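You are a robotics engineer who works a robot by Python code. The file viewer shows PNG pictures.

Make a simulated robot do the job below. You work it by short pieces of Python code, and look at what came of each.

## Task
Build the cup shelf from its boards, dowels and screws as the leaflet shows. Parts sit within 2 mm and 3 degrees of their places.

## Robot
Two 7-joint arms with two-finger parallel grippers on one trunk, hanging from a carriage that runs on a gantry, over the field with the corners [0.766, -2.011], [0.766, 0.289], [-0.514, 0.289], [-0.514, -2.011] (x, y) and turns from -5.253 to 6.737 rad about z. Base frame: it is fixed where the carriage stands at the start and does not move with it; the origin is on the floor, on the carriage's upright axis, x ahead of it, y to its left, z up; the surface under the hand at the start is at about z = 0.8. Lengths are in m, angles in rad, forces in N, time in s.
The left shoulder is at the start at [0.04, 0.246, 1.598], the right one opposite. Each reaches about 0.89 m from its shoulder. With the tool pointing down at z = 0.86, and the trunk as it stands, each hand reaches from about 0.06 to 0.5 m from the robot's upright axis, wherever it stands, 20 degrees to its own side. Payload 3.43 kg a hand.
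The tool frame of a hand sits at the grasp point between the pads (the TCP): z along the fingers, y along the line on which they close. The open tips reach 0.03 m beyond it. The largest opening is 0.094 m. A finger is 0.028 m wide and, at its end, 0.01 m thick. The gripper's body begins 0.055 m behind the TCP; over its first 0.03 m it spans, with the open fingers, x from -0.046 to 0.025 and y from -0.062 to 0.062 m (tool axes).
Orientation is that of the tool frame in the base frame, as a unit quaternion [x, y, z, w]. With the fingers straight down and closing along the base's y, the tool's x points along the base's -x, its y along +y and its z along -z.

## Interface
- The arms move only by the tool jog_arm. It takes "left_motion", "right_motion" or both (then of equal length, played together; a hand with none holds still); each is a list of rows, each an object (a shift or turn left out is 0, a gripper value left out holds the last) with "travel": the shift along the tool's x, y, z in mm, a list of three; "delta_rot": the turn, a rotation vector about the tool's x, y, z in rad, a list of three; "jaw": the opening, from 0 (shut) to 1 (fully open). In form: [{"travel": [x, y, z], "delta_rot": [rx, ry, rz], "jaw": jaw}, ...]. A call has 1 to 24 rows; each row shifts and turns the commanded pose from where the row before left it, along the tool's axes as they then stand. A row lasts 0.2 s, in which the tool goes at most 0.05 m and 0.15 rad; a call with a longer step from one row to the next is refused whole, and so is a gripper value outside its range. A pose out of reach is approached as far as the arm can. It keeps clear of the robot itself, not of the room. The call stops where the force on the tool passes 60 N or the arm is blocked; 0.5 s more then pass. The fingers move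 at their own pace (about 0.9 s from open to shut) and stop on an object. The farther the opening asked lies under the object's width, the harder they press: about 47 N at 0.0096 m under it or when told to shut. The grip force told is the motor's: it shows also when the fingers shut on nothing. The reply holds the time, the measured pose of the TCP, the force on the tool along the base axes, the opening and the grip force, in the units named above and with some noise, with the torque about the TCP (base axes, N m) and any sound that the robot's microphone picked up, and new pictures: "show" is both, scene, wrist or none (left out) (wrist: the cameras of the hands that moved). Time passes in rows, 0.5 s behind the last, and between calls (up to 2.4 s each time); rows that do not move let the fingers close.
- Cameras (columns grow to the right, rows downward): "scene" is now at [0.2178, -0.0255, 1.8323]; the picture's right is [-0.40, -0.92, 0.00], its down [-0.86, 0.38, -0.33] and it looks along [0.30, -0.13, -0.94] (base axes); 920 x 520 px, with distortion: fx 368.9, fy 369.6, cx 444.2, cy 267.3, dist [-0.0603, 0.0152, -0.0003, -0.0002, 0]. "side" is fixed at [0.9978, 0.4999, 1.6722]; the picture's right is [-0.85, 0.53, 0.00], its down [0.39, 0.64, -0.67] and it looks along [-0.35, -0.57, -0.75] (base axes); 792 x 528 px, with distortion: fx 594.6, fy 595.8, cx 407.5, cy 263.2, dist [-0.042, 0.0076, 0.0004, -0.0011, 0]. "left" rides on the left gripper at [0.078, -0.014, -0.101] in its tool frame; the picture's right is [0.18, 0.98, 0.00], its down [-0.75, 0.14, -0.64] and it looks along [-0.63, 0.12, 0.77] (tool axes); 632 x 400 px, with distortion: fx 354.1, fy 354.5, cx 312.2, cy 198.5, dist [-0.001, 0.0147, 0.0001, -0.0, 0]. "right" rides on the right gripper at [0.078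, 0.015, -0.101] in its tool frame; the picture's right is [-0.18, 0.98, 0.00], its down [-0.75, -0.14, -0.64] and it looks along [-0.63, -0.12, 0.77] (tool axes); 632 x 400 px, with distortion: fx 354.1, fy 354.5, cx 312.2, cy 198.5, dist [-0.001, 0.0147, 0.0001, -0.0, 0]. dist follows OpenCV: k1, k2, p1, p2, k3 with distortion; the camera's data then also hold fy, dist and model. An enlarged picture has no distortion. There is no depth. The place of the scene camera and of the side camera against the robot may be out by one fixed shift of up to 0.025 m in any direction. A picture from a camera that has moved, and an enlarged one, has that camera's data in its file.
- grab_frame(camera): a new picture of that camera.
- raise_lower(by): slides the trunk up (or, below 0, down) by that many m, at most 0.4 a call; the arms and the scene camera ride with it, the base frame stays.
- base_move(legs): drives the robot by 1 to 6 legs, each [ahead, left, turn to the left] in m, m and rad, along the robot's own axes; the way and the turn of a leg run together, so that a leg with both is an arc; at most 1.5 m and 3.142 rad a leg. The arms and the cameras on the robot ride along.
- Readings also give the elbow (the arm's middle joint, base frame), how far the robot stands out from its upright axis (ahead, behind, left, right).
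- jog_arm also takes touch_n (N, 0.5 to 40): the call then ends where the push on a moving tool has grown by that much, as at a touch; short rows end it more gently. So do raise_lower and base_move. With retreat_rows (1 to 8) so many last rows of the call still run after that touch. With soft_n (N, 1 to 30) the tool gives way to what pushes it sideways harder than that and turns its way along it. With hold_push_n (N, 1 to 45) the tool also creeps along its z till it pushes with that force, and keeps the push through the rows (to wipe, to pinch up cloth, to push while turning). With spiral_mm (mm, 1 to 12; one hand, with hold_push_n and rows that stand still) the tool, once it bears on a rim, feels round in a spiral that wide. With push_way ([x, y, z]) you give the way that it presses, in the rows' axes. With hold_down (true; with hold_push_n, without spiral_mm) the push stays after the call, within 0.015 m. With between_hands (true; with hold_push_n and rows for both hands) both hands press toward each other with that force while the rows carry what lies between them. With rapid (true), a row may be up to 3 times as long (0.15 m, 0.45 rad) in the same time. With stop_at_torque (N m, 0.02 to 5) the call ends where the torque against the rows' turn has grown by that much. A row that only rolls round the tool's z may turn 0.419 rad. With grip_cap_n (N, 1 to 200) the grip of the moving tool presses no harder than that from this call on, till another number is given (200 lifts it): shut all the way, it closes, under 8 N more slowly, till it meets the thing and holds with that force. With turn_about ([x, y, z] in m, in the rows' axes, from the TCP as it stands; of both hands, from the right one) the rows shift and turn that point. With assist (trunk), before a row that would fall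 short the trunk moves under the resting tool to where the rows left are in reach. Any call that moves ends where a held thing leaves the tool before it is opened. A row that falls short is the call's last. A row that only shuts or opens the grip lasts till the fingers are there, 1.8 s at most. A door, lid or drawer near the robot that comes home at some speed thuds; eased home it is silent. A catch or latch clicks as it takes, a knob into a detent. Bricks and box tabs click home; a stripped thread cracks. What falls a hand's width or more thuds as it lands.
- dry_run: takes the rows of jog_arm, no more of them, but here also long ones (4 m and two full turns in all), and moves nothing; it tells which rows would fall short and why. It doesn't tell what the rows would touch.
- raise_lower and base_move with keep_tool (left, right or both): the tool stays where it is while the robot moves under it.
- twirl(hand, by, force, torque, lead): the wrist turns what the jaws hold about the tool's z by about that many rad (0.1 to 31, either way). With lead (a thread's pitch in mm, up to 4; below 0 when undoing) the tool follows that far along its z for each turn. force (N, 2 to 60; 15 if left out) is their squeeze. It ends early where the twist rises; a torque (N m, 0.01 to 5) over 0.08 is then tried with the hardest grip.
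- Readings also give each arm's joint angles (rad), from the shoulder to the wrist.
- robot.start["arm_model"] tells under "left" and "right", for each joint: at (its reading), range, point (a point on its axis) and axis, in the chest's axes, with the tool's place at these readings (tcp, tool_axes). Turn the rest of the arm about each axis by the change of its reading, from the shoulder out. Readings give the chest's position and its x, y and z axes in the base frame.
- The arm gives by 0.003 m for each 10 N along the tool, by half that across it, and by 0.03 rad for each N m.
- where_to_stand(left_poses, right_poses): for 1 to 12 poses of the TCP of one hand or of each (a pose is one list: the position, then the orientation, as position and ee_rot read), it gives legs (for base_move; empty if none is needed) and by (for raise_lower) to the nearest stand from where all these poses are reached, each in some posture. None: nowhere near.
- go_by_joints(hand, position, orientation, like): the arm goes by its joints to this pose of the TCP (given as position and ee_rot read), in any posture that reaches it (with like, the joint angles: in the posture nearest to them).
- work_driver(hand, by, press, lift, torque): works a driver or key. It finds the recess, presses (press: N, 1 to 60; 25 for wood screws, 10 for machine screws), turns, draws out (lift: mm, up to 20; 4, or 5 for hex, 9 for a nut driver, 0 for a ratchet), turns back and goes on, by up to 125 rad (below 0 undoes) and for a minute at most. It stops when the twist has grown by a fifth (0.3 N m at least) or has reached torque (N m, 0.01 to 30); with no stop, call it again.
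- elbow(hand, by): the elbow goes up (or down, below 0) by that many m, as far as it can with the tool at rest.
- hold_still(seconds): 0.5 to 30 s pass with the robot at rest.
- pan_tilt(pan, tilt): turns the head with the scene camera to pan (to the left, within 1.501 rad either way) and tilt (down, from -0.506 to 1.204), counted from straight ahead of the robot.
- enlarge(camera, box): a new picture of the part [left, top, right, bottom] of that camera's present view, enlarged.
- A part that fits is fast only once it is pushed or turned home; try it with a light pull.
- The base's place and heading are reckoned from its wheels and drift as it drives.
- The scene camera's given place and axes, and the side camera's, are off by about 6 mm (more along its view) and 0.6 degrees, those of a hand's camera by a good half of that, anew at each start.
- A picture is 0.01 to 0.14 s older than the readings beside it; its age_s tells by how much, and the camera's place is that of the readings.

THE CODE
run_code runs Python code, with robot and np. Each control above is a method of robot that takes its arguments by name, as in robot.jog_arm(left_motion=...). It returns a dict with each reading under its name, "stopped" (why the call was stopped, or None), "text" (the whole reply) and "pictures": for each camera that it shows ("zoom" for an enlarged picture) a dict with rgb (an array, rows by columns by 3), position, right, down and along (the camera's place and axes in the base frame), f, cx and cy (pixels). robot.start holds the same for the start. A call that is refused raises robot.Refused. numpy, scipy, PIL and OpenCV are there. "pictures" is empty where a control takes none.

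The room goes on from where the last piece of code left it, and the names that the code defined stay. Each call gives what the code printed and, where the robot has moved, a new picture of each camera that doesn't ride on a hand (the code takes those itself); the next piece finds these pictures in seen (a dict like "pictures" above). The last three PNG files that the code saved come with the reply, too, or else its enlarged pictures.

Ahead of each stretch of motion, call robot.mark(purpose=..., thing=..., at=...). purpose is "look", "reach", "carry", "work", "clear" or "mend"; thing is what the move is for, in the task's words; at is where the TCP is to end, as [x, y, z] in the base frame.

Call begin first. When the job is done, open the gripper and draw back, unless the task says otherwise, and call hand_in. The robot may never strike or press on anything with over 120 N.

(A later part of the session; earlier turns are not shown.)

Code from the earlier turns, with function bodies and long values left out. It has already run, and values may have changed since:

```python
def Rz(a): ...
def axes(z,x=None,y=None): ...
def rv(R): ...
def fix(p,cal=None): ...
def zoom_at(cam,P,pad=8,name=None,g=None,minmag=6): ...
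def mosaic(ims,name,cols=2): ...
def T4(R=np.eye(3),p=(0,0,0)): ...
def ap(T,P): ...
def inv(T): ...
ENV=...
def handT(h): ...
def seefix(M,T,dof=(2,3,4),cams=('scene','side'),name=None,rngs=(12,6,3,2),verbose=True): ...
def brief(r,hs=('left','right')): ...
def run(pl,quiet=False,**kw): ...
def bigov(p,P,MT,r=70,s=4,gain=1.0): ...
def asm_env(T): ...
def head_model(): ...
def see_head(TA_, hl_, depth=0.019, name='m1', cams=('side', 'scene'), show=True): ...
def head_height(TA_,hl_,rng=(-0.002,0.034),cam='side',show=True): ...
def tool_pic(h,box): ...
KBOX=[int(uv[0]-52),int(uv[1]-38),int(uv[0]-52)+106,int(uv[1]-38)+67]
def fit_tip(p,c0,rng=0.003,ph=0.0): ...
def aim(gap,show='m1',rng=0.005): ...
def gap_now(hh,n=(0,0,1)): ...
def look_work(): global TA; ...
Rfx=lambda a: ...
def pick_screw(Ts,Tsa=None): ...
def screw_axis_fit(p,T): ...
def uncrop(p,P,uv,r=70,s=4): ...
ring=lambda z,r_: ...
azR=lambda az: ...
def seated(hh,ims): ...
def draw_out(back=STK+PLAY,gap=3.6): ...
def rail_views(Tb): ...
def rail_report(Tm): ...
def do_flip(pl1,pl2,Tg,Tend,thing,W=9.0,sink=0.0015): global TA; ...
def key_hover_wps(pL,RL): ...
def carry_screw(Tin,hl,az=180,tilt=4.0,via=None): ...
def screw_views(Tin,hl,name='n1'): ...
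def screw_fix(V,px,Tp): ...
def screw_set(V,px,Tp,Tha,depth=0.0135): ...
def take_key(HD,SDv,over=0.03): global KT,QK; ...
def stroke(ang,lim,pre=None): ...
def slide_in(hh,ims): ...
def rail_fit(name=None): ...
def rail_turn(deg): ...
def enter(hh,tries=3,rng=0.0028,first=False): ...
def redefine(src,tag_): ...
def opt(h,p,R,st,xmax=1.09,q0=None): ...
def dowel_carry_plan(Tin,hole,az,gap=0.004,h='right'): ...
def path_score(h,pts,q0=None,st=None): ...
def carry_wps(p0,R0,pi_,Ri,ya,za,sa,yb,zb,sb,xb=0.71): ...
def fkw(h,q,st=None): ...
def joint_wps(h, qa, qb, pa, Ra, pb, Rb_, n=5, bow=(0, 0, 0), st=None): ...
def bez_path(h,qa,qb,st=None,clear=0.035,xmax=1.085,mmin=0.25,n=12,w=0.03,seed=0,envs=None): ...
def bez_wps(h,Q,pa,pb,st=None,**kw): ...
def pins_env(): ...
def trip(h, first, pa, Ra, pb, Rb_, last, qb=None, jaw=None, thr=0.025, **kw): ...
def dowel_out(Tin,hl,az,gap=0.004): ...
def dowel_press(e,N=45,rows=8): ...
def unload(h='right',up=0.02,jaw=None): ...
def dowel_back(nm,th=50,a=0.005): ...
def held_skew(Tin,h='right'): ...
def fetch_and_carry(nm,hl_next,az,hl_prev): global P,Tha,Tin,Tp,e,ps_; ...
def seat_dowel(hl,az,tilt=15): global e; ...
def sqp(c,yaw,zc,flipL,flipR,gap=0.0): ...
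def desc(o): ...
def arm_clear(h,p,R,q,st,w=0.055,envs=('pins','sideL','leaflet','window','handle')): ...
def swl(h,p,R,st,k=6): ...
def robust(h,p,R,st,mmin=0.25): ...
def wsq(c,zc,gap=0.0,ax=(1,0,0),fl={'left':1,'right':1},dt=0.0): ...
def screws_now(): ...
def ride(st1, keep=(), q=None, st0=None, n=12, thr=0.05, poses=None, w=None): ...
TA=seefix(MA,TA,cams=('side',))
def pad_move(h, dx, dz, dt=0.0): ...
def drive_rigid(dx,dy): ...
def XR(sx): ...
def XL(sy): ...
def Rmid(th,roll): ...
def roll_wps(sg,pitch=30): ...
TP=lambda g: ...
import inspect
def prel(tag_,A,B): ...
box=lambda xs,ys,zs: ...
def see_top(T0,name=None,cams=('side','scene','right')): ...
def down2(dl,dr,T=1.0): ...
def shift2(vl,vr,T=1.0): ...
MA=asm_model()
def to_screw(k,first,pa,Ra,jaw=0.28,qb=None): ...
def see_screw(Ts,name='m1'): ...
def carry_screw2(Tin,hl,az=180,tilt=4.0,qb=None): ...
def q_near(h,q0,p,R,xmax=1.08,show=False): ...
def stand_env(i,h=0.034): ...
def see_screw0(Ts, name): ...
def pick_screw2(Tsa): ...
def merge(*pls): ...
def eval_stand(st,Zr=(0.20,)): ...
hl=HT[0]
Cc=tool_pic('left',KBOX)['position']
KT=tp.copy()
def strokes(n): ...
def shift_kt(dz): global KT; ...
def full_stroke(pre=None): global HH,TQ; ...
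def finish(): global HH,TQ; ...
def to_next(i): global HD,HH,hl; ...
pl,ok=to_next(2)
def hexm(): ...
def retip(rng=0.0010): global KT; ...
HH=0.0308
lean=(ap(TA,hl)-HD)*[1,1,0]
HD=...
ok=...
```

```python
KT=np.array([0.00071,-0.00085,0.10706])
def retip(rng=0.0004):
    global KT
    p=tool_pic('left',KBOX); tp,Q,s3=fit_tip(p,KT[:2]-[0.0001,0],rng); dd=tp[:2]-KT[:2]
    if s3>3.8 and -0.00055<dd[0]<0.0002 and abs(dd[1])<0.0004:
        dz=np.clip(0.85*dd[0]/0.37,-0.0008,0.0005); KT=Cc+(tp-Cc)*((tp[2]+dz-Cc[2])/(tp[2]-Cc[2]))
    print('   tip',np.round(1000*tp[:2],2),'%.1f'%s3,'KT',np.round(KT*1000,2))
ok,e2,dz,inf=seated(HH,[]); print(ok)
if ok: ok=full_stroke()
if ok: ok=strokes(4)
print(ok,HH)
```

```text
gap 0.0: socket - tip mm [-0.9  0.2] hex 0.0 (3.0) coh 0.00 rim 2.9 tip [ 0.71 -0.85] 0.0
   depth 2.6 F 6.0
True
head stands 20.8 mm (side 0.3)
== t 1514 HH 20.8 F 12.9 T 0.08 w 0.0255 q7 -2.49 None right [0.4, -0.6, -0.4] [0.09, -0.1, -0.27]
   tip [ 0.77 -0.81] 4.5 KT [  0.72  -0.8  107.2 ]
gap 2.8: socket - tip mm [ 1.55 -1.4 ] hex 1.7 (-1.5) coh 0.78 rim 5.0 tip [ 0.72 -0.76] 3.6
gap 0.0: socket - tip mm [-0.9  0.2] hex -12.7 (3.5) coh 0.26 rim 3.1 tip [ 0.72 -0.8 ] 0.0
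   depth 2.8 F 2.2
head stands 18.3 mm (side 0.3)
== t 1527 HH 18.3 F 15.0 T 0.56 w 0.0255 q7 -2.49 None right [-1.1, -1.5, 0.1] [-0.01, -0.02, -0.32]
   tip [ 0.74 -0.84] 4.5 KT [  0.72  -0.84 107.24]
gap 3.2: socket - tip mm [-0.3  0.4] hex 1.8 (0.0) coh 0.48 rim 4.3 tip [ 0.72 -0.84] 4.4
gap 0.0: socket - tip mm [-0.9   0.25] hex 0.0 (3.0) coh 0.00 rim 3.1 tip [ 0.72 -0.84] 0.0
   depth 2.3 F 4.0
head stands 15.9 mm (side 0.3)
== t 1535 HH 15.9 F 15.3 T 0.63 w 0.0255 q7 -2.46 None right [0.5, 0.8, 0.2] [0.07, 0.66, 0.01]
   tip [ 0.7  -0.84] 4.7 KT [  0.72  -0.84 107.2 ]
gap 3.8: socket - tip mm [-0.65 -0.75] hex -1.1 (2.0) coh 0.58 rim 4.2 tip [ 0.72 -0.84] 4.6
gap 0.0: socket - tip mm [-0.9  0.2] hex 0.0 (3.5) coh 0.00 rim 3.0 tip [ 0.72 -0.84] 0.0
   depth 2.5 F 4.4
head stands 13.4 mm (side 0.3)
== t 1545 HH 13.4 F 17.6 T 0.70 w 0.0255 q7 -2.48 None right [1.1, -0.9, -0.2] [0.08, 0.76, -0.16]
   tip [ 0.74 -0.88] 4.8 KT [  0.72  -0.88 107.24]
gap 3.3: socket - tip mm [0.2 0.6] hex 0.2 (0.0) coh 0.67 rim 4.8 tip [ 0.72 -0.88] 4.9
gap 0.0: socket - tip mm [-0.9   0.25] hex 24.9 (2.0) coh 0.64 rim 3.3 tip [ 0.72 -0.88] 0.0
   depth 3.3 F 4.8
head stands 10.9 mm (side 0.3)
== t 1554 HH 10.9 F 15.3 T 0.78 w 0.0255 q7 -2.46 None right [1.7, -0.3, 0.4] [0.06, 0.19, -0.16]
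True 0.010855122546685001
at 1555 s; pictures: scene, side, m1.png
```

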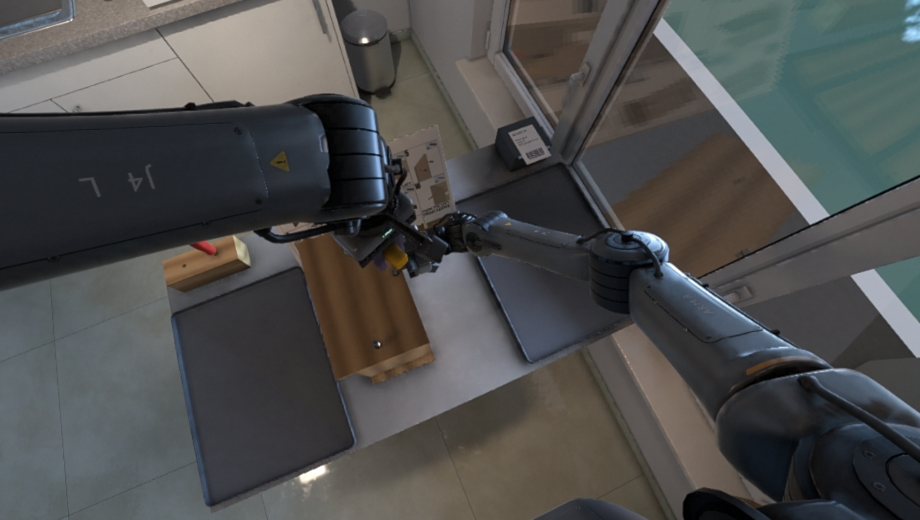

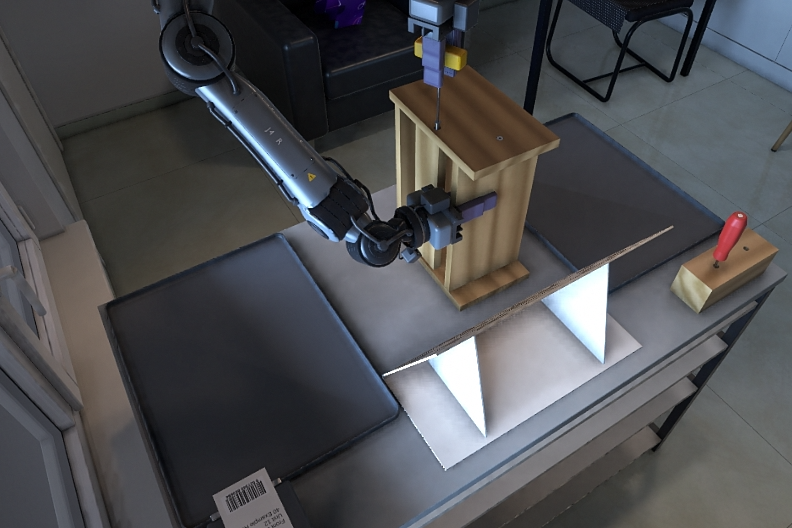

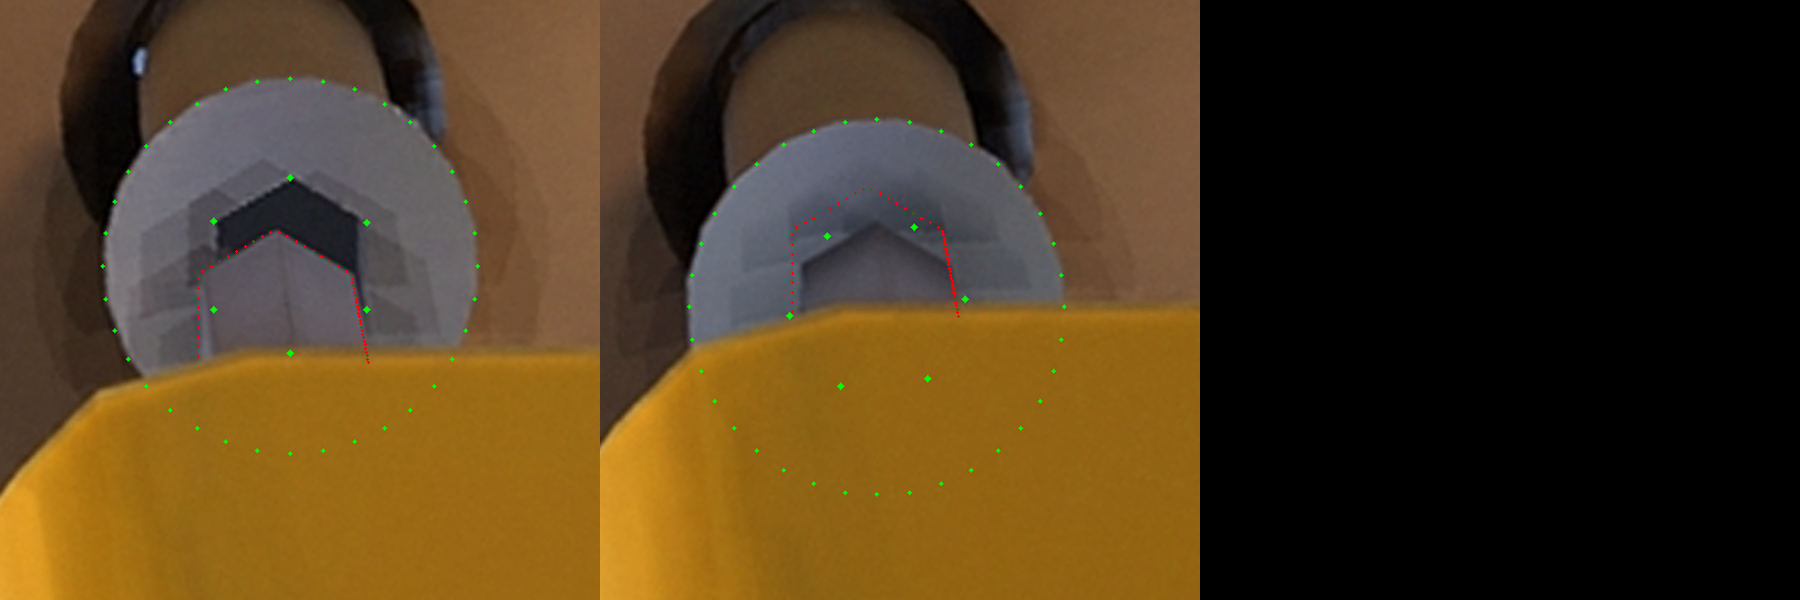

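```python
ok=strokes(3); print(ok,HH)
if ok and HH<0.0036: ok=finish(); brief(dict(text=''))
```

```text
tip [ 0.78 -0.84] 4.1 KT [  0.73  -0.83 107.38]
gap 2.5: socket - tip mm [ 0.1 -2.3] hex -0.8 (-0.5) coh 0.73 rim 4.1 tip [ 0.73 -0.83] 4.0
gap 3.5: socket - tip mm [-0.    1.05] hex 1.8 (1.5) coh 0.69 rim 4.8 tip [ 0.77 -0.75] 4.6
gap 0.0: socket - tip mm [-0.9   0.25] hex 20.7 (0.0) coh 0.33 rim 3.3 tip [ 0.73 -0.83] 0.0
   depth 3.2 F 3.3
head stands 8.4 mm (side 0.3)
== t 1566 HH 8.4 F 14.2 T 0.88 w 0.0255 q7 -2.47 None right [-0.3, -0.2, 0.1] [0.0, 0.13, -0.3]
   tip [ 0.71 -0.83] 4.4 KT [  0.73  -0.83 107.34]
gap 3.5: socket - tip mm [-0.45 -1.25] hex -0.7 (-0.5) coh 0.62 rim 4.5 tip [ 0.73 -0.83] 4.5
gap 0.0: socket - tip mm [-0.9  0.2] hex -28.6 (3.0) coh 0.20 rim 3.1 tip [ 0.73 -0.83] 0.0
   depth 2.8 F 6.0
head stands 5.9 mm (side 0.3)
== t 1575 HH 5.9 F 13.7 T 0.92 w 0.0258 q7 -2.47 None right [1.2, -0.7, -0.6] [0.04, -0.2, -0.32]
   tip [ 0.75 -0.83] 4.4 KT [  0.73  -0.83 107.38]
gap 3.0: socket - tip mm [ 0.65 -0.5 ] hex -2.0 (-4.0) coh 0.59 rim 4.9 tip [ 0.73 -0.83] 4.4
gap 0.0: socket - tip mm [-0.95  0.15] hex 0.0 (3.5) coh 0.00 rim 3.3 tip [ 0.73 -0.83] 0.0
   depth 2.3 F 4.4
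head stands 3.5 mm (side 0.3)
== t 1584 HH 3.3 F 13.6 T 1.05 w 0.0255 q7 -2.46 None right [0.7, -1.6, -0.2] [0.0, 0.05, -0.36]
True 0.0034203211369774537
   tip [ 0.79 -0.83] 4.5 KT [  0.74  -0.82 107.52]
gap 3.6: socket - tip mm [0.2  1.55] hex 0.5 (-2.5) coh 0.65 rim 5.0 tip [ 0.7  -0.82] 4.4
gap 0.0: socket - tip mm [-1.05  0.2 ] hex 0.0 (0.0) coh 0.00 rim 3.3 tip [ 0.74 -0.82] 0.0
   depth 2.9 F 7.8
head stands 0.7 mm (side 0.3)
== HH 0.9 F 14.6 T 1.10 None
   tip [ 0.72 -0.74] 4.5 KT [  0.74  -0.74 107.47]
gap 3.2: socket - tip mm [-0.2 -2.1] hex -2.0 (-4.5) coh 0.68 rim 4.7 tip [ 0.74 -0.74] 4.6
gap 0.0: socket - tip mm [-0.95  0.2 ] hex 0.0 (2.5) coh 0.00 rim 3.3 tip [ 0.74 -0.74] 0.0
   depth 2.8 F 5.2
   wound up F 16.1 T 1.13
   turned 2.60 F -1.1 T 0.02 w 0.0256 ['stopped in row 20 (left hand): the torque grew by the amount asked; the commanded pose is now the measured one']
head stands -0.2 mm (side 0.3)
True 2.6005545225277205 -0.00027135218414335756
left p [ 0.5698 -0.1297  1.2337] F [-1.4, -0.5, -1.1] T [-0.03, -0.02, 0.02] w 0.0256 gf 47 q [ 2.13 -0.1  -2.24  1.72 -0.78  0.46  0.27] | off mm [0. 0. 0.] mrad [0. 0. 0.]
right p [ 0.5389 -0.0564  1.0208] F [1.4, 0.8, -0.6] T [0.06, 0.21, 0.11] w 0.0205 gf 47 q [ 0.74  0.35 -1.48  0.82 -0.13  1.08  0.65] | off mm [ 0.6 -0.4 -0.8] mrad [  2.   4. -37.]
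   [''] chest z 1.4996
at 1606 s; pictures: scene, side, m1.png, n1.png
```

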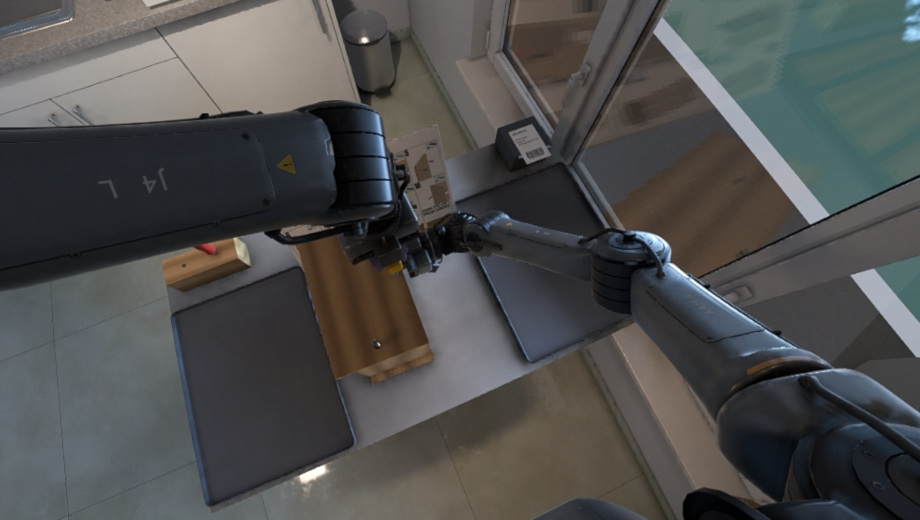

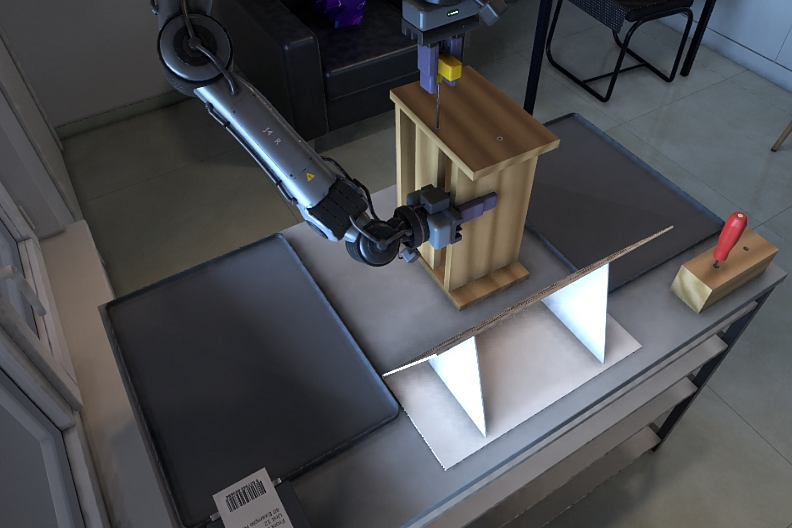

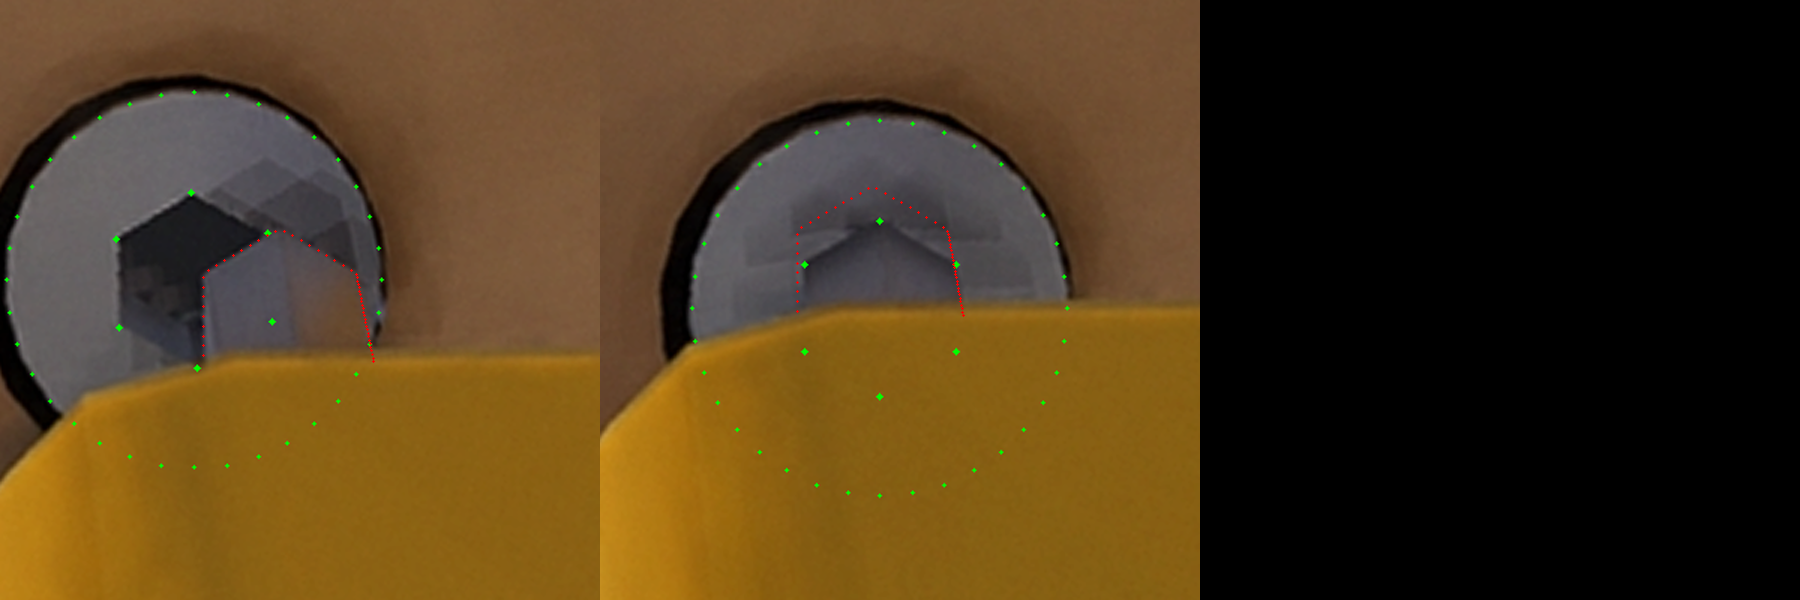

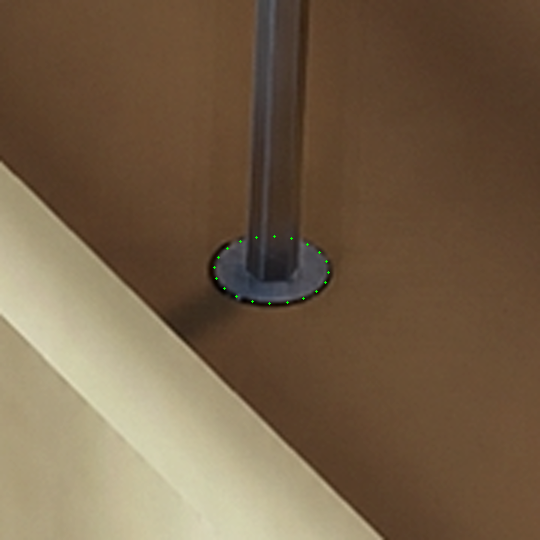

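```python
ENV.pop('scr2',None); pl,ok=to_next(1); print(ok)
if ok:
    robot.mark(purpose='reach',thing='screw',at=[float(v) for v in pl['left'][-1][0]]); r=run(pl)
    look_work(); HD=see_head(TA,hl,name='n1'); HH=(HD-ap(TA,hl))[2]; retip(); e,ph,im,inf=aim(gap_now(HH),'n2'); print(np.round(1000*(ap(inv(handT('left')),HD)-KT),1))
```

```text
head [ 0.5007 -0.2313  1.1658] err mm 0.54 from hole mm [ 2.7  0.2 36.2]
Traceback (most recent call last):
  File "code409", line 1, in <module>
    ENV.pop('scr2',None); pl,ok=to_next(1); print(ok)
                                ~~~~~~~^^^
  File "code401", line 3, in to_next
    hl=HT[i]; look_work(); HD=see_head(TA,hl,name='n1'); HH=(HD-ap(TA,hl))[2]; assert 0.028<HH<0.036
                                                                                      ^^^^^^^^^^^^^^
AssertionError
at 1606 s; pictures: n1.png
```

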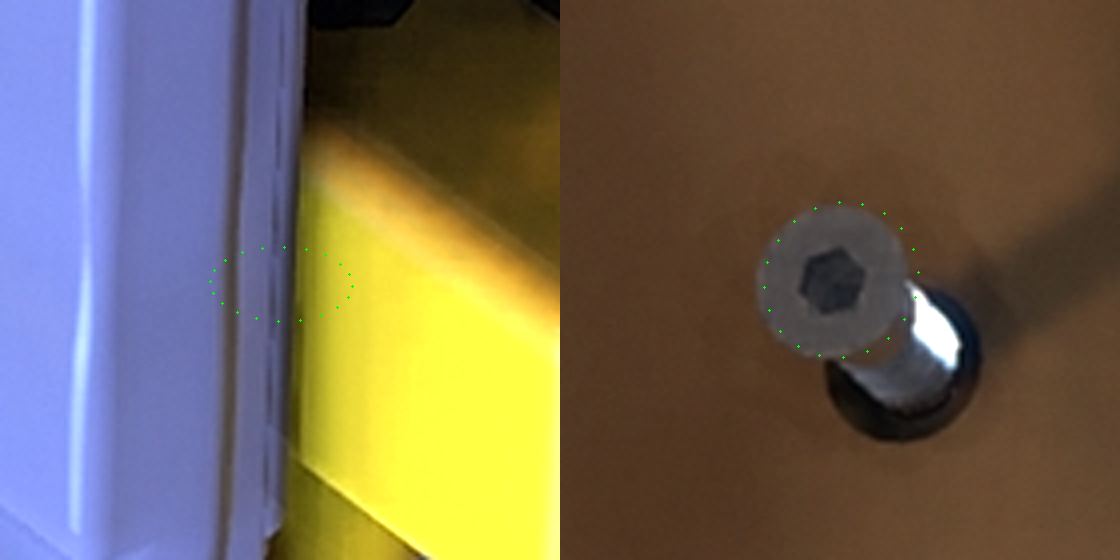

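```python
src=inspect.getsource(to_next).replace("HD=see_head(TA,hl,name='n1');","HD=ap(TA,hl)+[0.0015,0.0005,0.0315];")
redefine(src,'to_next2')
pl,ok=to_next(1); print(ok)
if ok:
    robot.mark(purpose='reach',thing='screw',at=[float(v) for v in pl['left'][-1][0]]); r=run(pl)
    look_work(); HD=see_head(TA,hl,name='n1'); HH=(HD-ap(TA,hl))[2]; retip(); e,ph,im,inf=aim(gap_now(HH),'n2'); print(np.round(1000*(ap(inv(handT('left')),HD)-KT),1))
```

```text
left 21 rows, margin 0.15 (j5@20), short 0.000, q [ 1.9   0.28 -1.75  2.18 -1.32  0.21  2.6 ] elbow [ 0.22 -0.2   1.6 ]
  near: ['left held-sideR -3mm@0', 'left held-scr1 -1mm@20', 'left held-rail 14mm@0']
dry: every row is in reach
True
left p [ 0.5003 -0.2287  1.2732] F [1.0, 0.3, -0.9] T [0.03, 0.0, 0.0] w 0.0255 gf 47 q [ 2.04  0.25 -1.89  2.18 -1.15  0.27  2.62] | off mm [ 0.7  1.4 -0.6] mrad [-5.  0.  0.]
   ['time: 1610.2'] chest z 1.4978
head [ 0.4954 -0.2342  1.1574] err mm 0.75 from hole mm [-2.6 -2.6 27.8]
   tip [ 0.64 -1.1 ] 3.4 KT [  0.74  -0.66 107.47]
gap 8.5: socket - tip mm [-0.55 -0.1 ] hex -13.9 (-13.0) coh 0.73 rim 5.0 tip [ 0.62 -1.14] 3.4
[ 5.5 -0.4  8.1]
at 1610 s; pictures: scene, side, n1.png, n2.png
```

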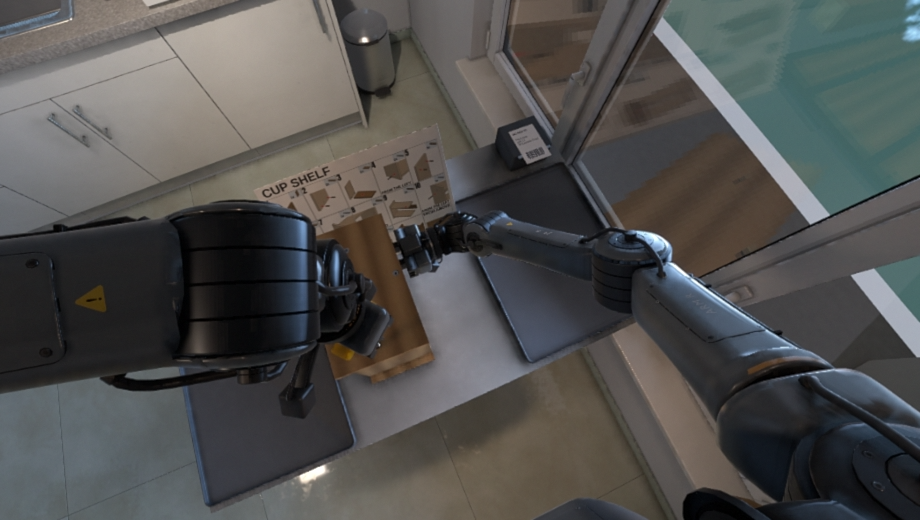

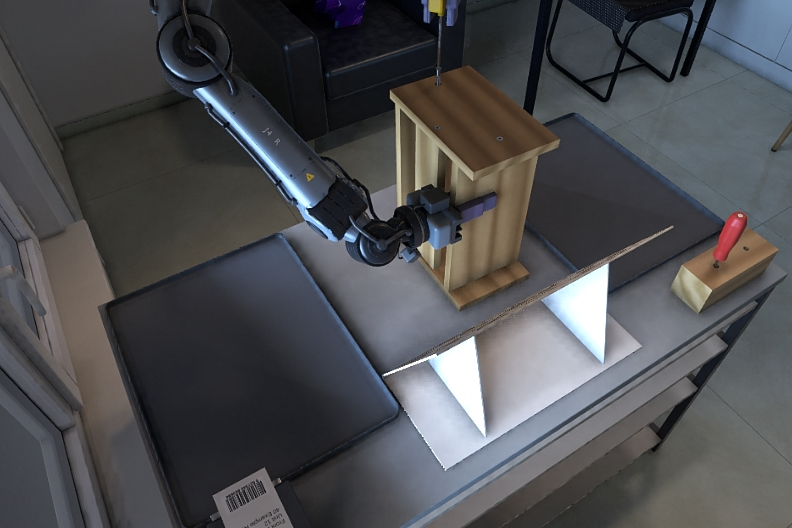

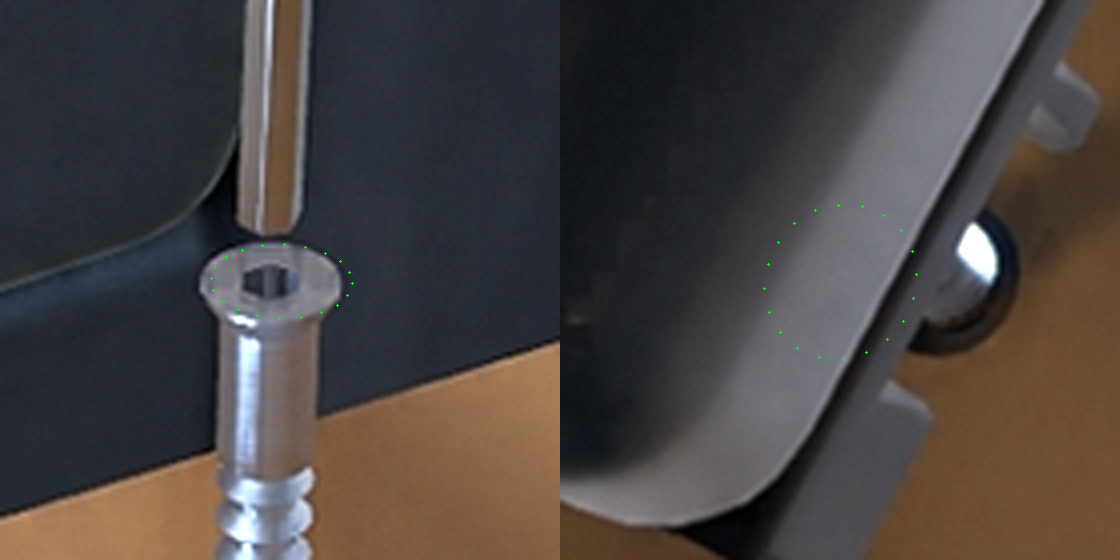

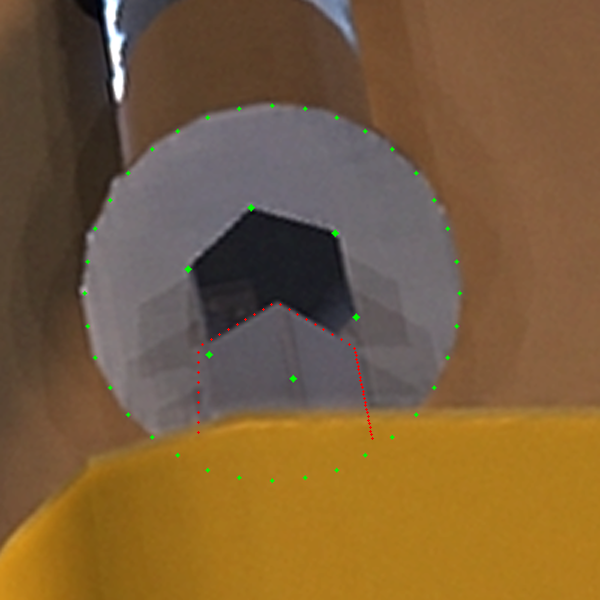

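```python
print(np.round(TA[:3,3],4),np.round(np.degrees(rv(TA[:3,:3])),2))
yaw=rv(TA[:3,:3])[2]; TA=T4(Rz(yaw),[TA[0,3],TA[1,3],0.8161])
look_work6=look_work
def look_work():
    global TA
    TA=seefix(MA,TA,dof=(2,3,4),verbose=False); asm_env(TA)
look_work(); KT=np.array([0.00070,-0.0011,0.10735]); HH=0.0307
e,ph,im,inf=aim(gap_now(HH),None); HD=ap(handT('left'),KT+[e[0],e[1],gap_now(HH)]); lean=(ap(TA,hl)-HD)*[1,1,0]; print(np.round(1000*(HD-ap(TA,hl)),1))
PRESS=24; TQ=0.2; EB=np.array([0.0001,0.0002])
robot.mark(purpose='work',thing='screw',at=[float(v) for v in ap(TA,hl)+[0,0,0.107]])
ok=enter(HH,first=True); print(ok); brief(dict(text=''),['left'])
```

```text
[ 0.5013 -0.1327  0.816 ] [-0.04 -0.01 -1.91]
gap 5.7: socket - tip mm [0.5  0.15] hex -13.9 (-12.5) coh 0.72 rim 4.8 tip [ 0.7  -1.14] 3.5
[ 1.1  0.8 30.3]
gap 5.7: socket - tip mm [0.5  0.15] hex -13.9 (-12.0) coh 0.72 rim 4.7 tip [ 0.7 -1.1] 3.3
gap 3.5: socket - tip mm [ 0.4 -0.4] hex -0.4 (-5.0) coh 0.63 rim 4.3 tip [ 0.7  -1.14] 4.0
gap 0.0: socket - tip mm [-0.95  0.2 ] hex 0.0 (1.0) coh 0.00 rim 2.8 tip [ 0.7 -1.1] 0.0
   depth 2.3 F 8.9
True
left p [ 0.4999 -0.2283  1.2656] F [-0.1, -1.2, 8.9] T [-0.2, 0.11, 0.0] w 0.0255 gf 47 q [ 2.01  0.25 -1.9   2.18 -1.16  0.24  2.87] | off mm [0.9 1.3 2.7] mrad [-4.  1.  2.]
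   [''] chest z 1.4991
at 1612 s; pictures: scene, side, m1.png
```

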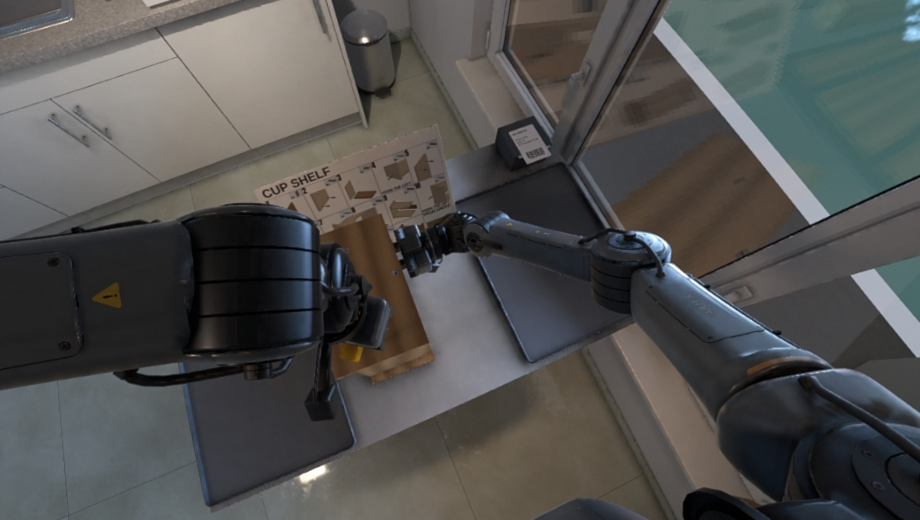

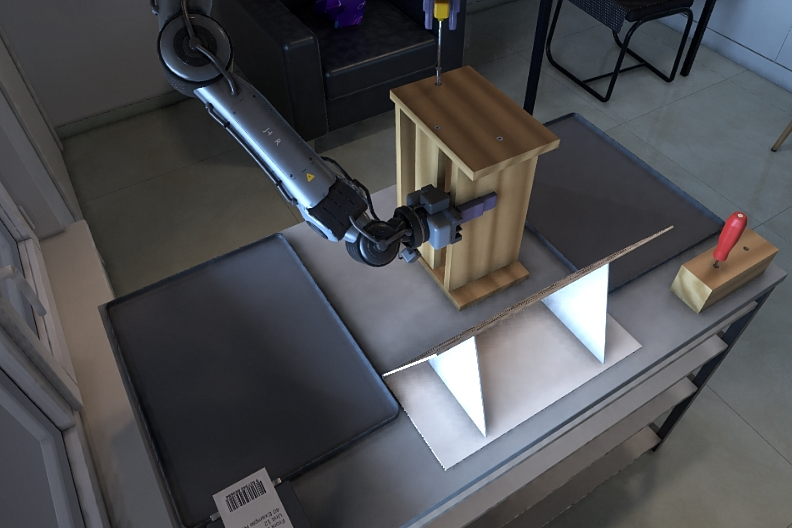

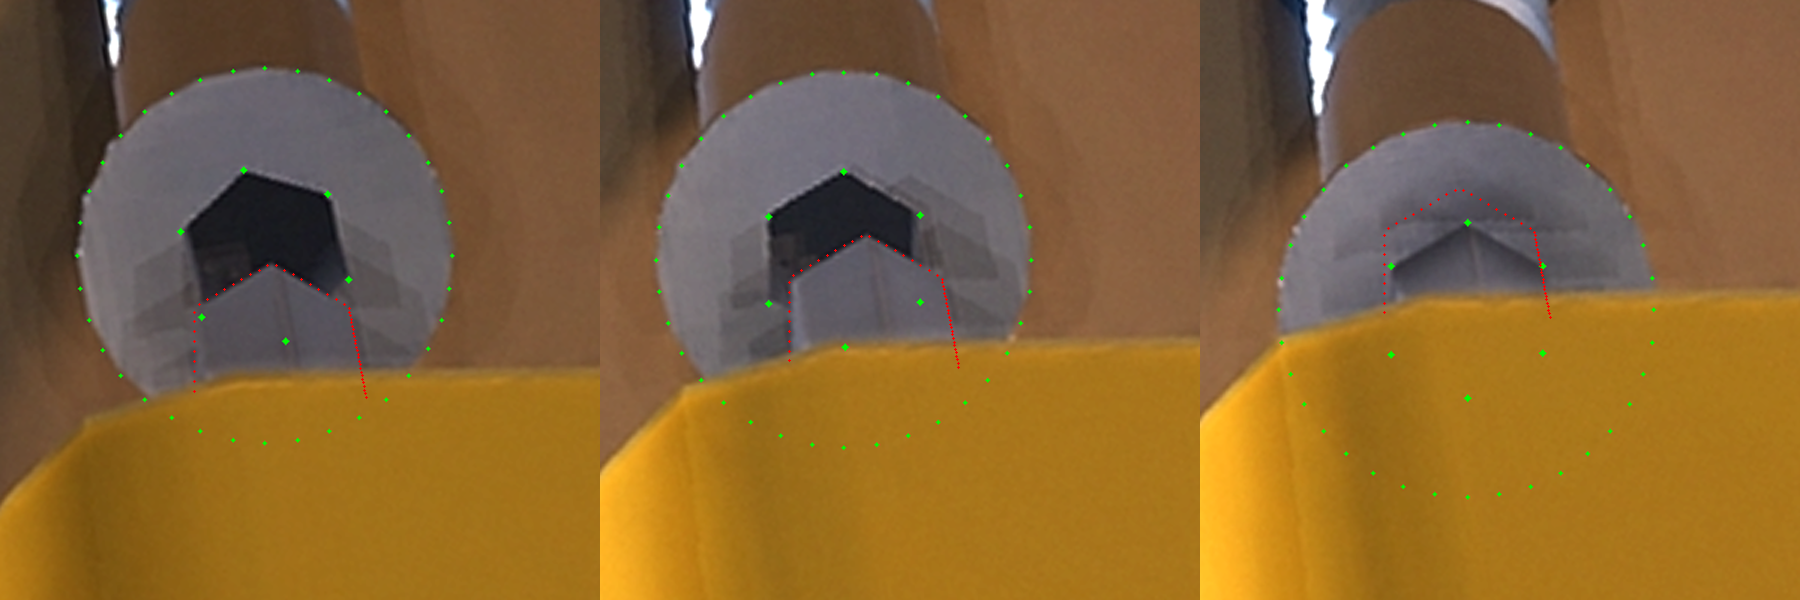

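```python
ok=full_stroke(0.8*lean); print(ok); PRESS=17; EB=np.array([0.00015,0.0003])
hm,im=head_height(TA,hl,rng=(0.024,0.033)); 
p=fix(zoom_at('side',[ap(TA,hl),ap(TA,hl)+[0,0,0.03]],5)); c=ap(TA,hl)+[0,0,HH]
mosaic([im,bigov(p,[c],[(head_model(),T4(axes([0,0,-1],x=(1,0,0)),c-[0,0,0.025]))],r=90,s=3,gain=1.3)],'n1')
```

```text
head stands 26.5 mm (side -1.5)
== t 1616 HH 28.1 F 20.6 T 0.28 w 0.0257 q7 -2.58 None right [-1.7, -1.4, -0.2] [-0.01, 0.59, -0.8]
False
head stands 26.8 mm (side -1.5)
at 1616 s; pictures: scene, side, n1.png
```

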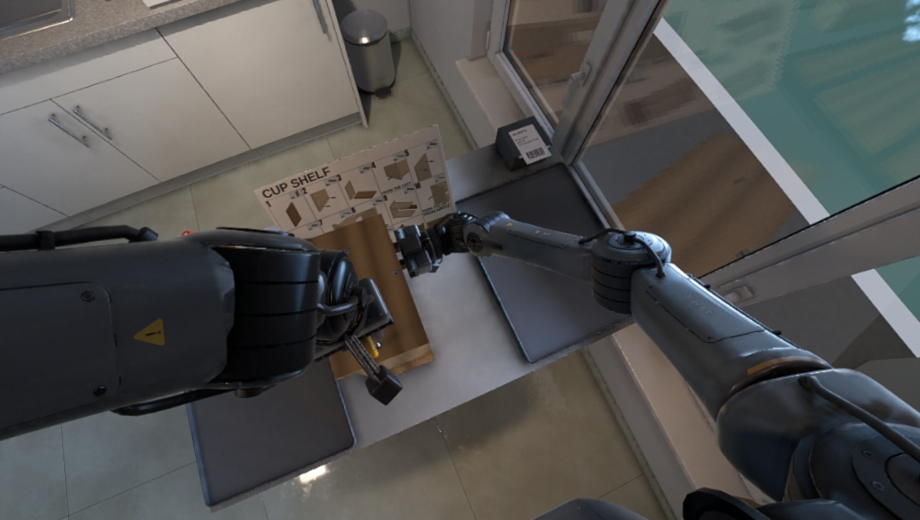

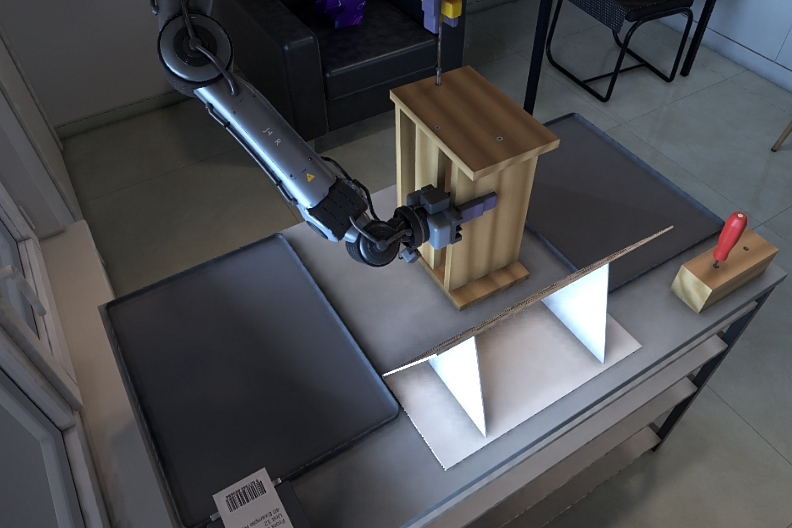

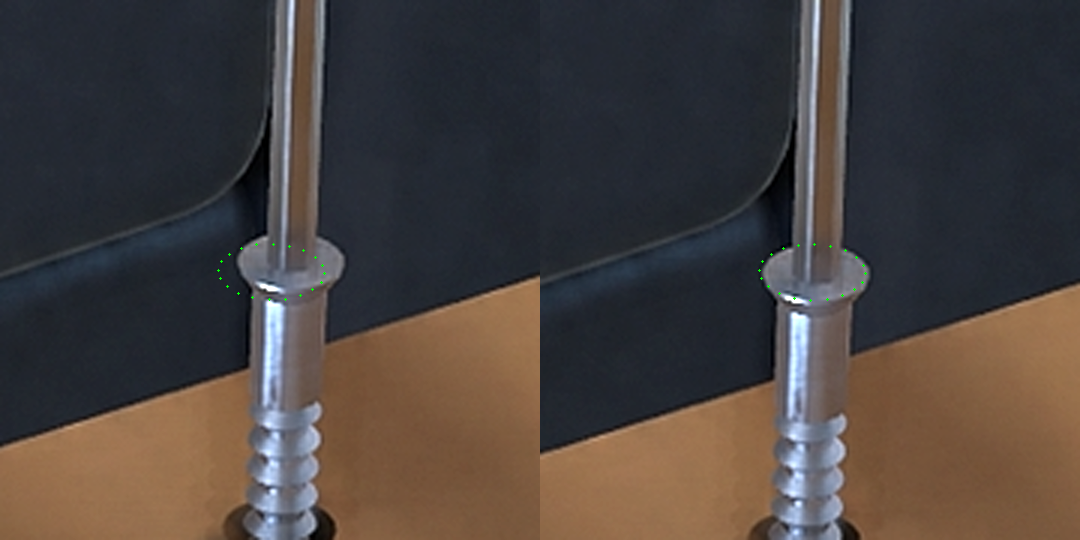

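```python
head_height_c=head_height
src=inspect.getsource(head_height).replace("sc=np.clip(gre(S[0])-gre(S[1]),-0.05,0.15)[k].mean()+0.3*np.clip(gre(S[0]),-0.1,0.0)[k].mean()","sc=np.minimum(np.linalg.norm(S[0]-S[1],axis=1),70)[k].mean()-0.5*np.linalg.norm(S[0][k]-np.median(S[0][k],axis=0),axis=1).mean()").replace('def head_height(','def head_height_e(')
redefine(src,'hh_e')
def head_height(TA_,hl_,rng=(-0.002,0.034),**kw): return (head_height_e if rng[1]>0.017 else head_height_c)(TA_,hl_,rng,**kw)
hm,im=head_height(TA,hl,rng=(0.024,0.033))
if abs(hm-HH)<0.0008: ok=strokes(4); print(ok,HH)
```

```text
head stands 27.8 mm (side 0.3)
   tip [ 0.72 -0.98] 3.7 KT [  0.7   -1.02 107.35]
gap 3.7: socket - tip mm [ 0.55 -0.3 ] hex 0.6 (-1.5) coh 0.64 rim 4.6 tip [ 0.7  -0.98] 3.7
gap 0.0: socket - tip mm [-0.9  0.2] hex 0.0 (2.5) coh 0.00 rim 2.7 tip [ 0.7  -1.02] 0.0
   depth 3.5 F 8.1
head stands 25.6 mm (side 0.3)
== t 1625 HH 25.6 F 15.3 T 0.36 w 0.0257 q7 -2.59 None right [0.7, -0.8, 0.5] [-0.08, 0.05, -0.43]
   tip [ 0.68 -0.9 ] 3.9 KT [  0.7  -0.9 107.3]
gap 4.0: socket - tip mm [0.25 0.05] hex 1.3 (2.5) coh 0.56 rim 4.3 tip [ 0.7 -0.9] 3.8
gap 0.0: socket - tip mm [-0.9   0.15] hex 0.0 (1.0) coh 0.00 rim 2.7 tip [ 0.7 -0.9] 0.0
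   depth 4.2 F 4.6
head stands 22.9 mm (side 0.3)
== t 1633 HH 23.1 F 20.5 T 0.41 w 0.0257 q7 -2.59 None right [0.7, -1.4, 0.3] [0.0, 0.16, -0.1]
   tip [ 0.64 -0.82] 3.8 KT [  0.69  -0.83 107.17]
gap 3.2: socket - tip mm [-0.2 -0.9] hex 1.2 (0.5) coh 0.66 rim 4.0 tip [ 0.73 -0.83] 3.9
gap 0.0: socket - tip mm [-0.9   0.15] hex 0.0 (1.5) coh 0.00 rim 2.6 tip [ 0.69 -0.83] 0.0
   depth 2.4 F 5.0
head stands 20.5 mm (side 0.3)
== t 1641 HH 20.5 F 16.9 T 0.13 w 0.0257 q7 -2.58 None right [0.2, -1.3, 0.1] [0.01, -0.18, -0.32]
   tip [ 0.71 -0.83] 4.2 KT [  0.69  -0.83 107.21]
gap 3.4: socket - tip mm [-0.8 -0.1] hex 0.7 (1.5) coh 0.59 rim 3.6 tip [ 0.69 -0.83] 4.0
gap 0.0: socket - tip mm [-0.9   0.15] hex 0.0 (2.0) coh 0.00 rim 2.7 tip [ 0.69 -0.83] 0.0
   depth 3.3 F 8.1
head stands 18.2 mm (side 0.3)
== t 1650 HH 18.0 F 14.0 T 0.55 w 0.0257 q7 -2.59 None right [1.5, 0.0, 0.1] [0.06, 0.35, 0.02]
True 0.018094480272730053
at 1650 s; pictures: scene, side, m1.png
```

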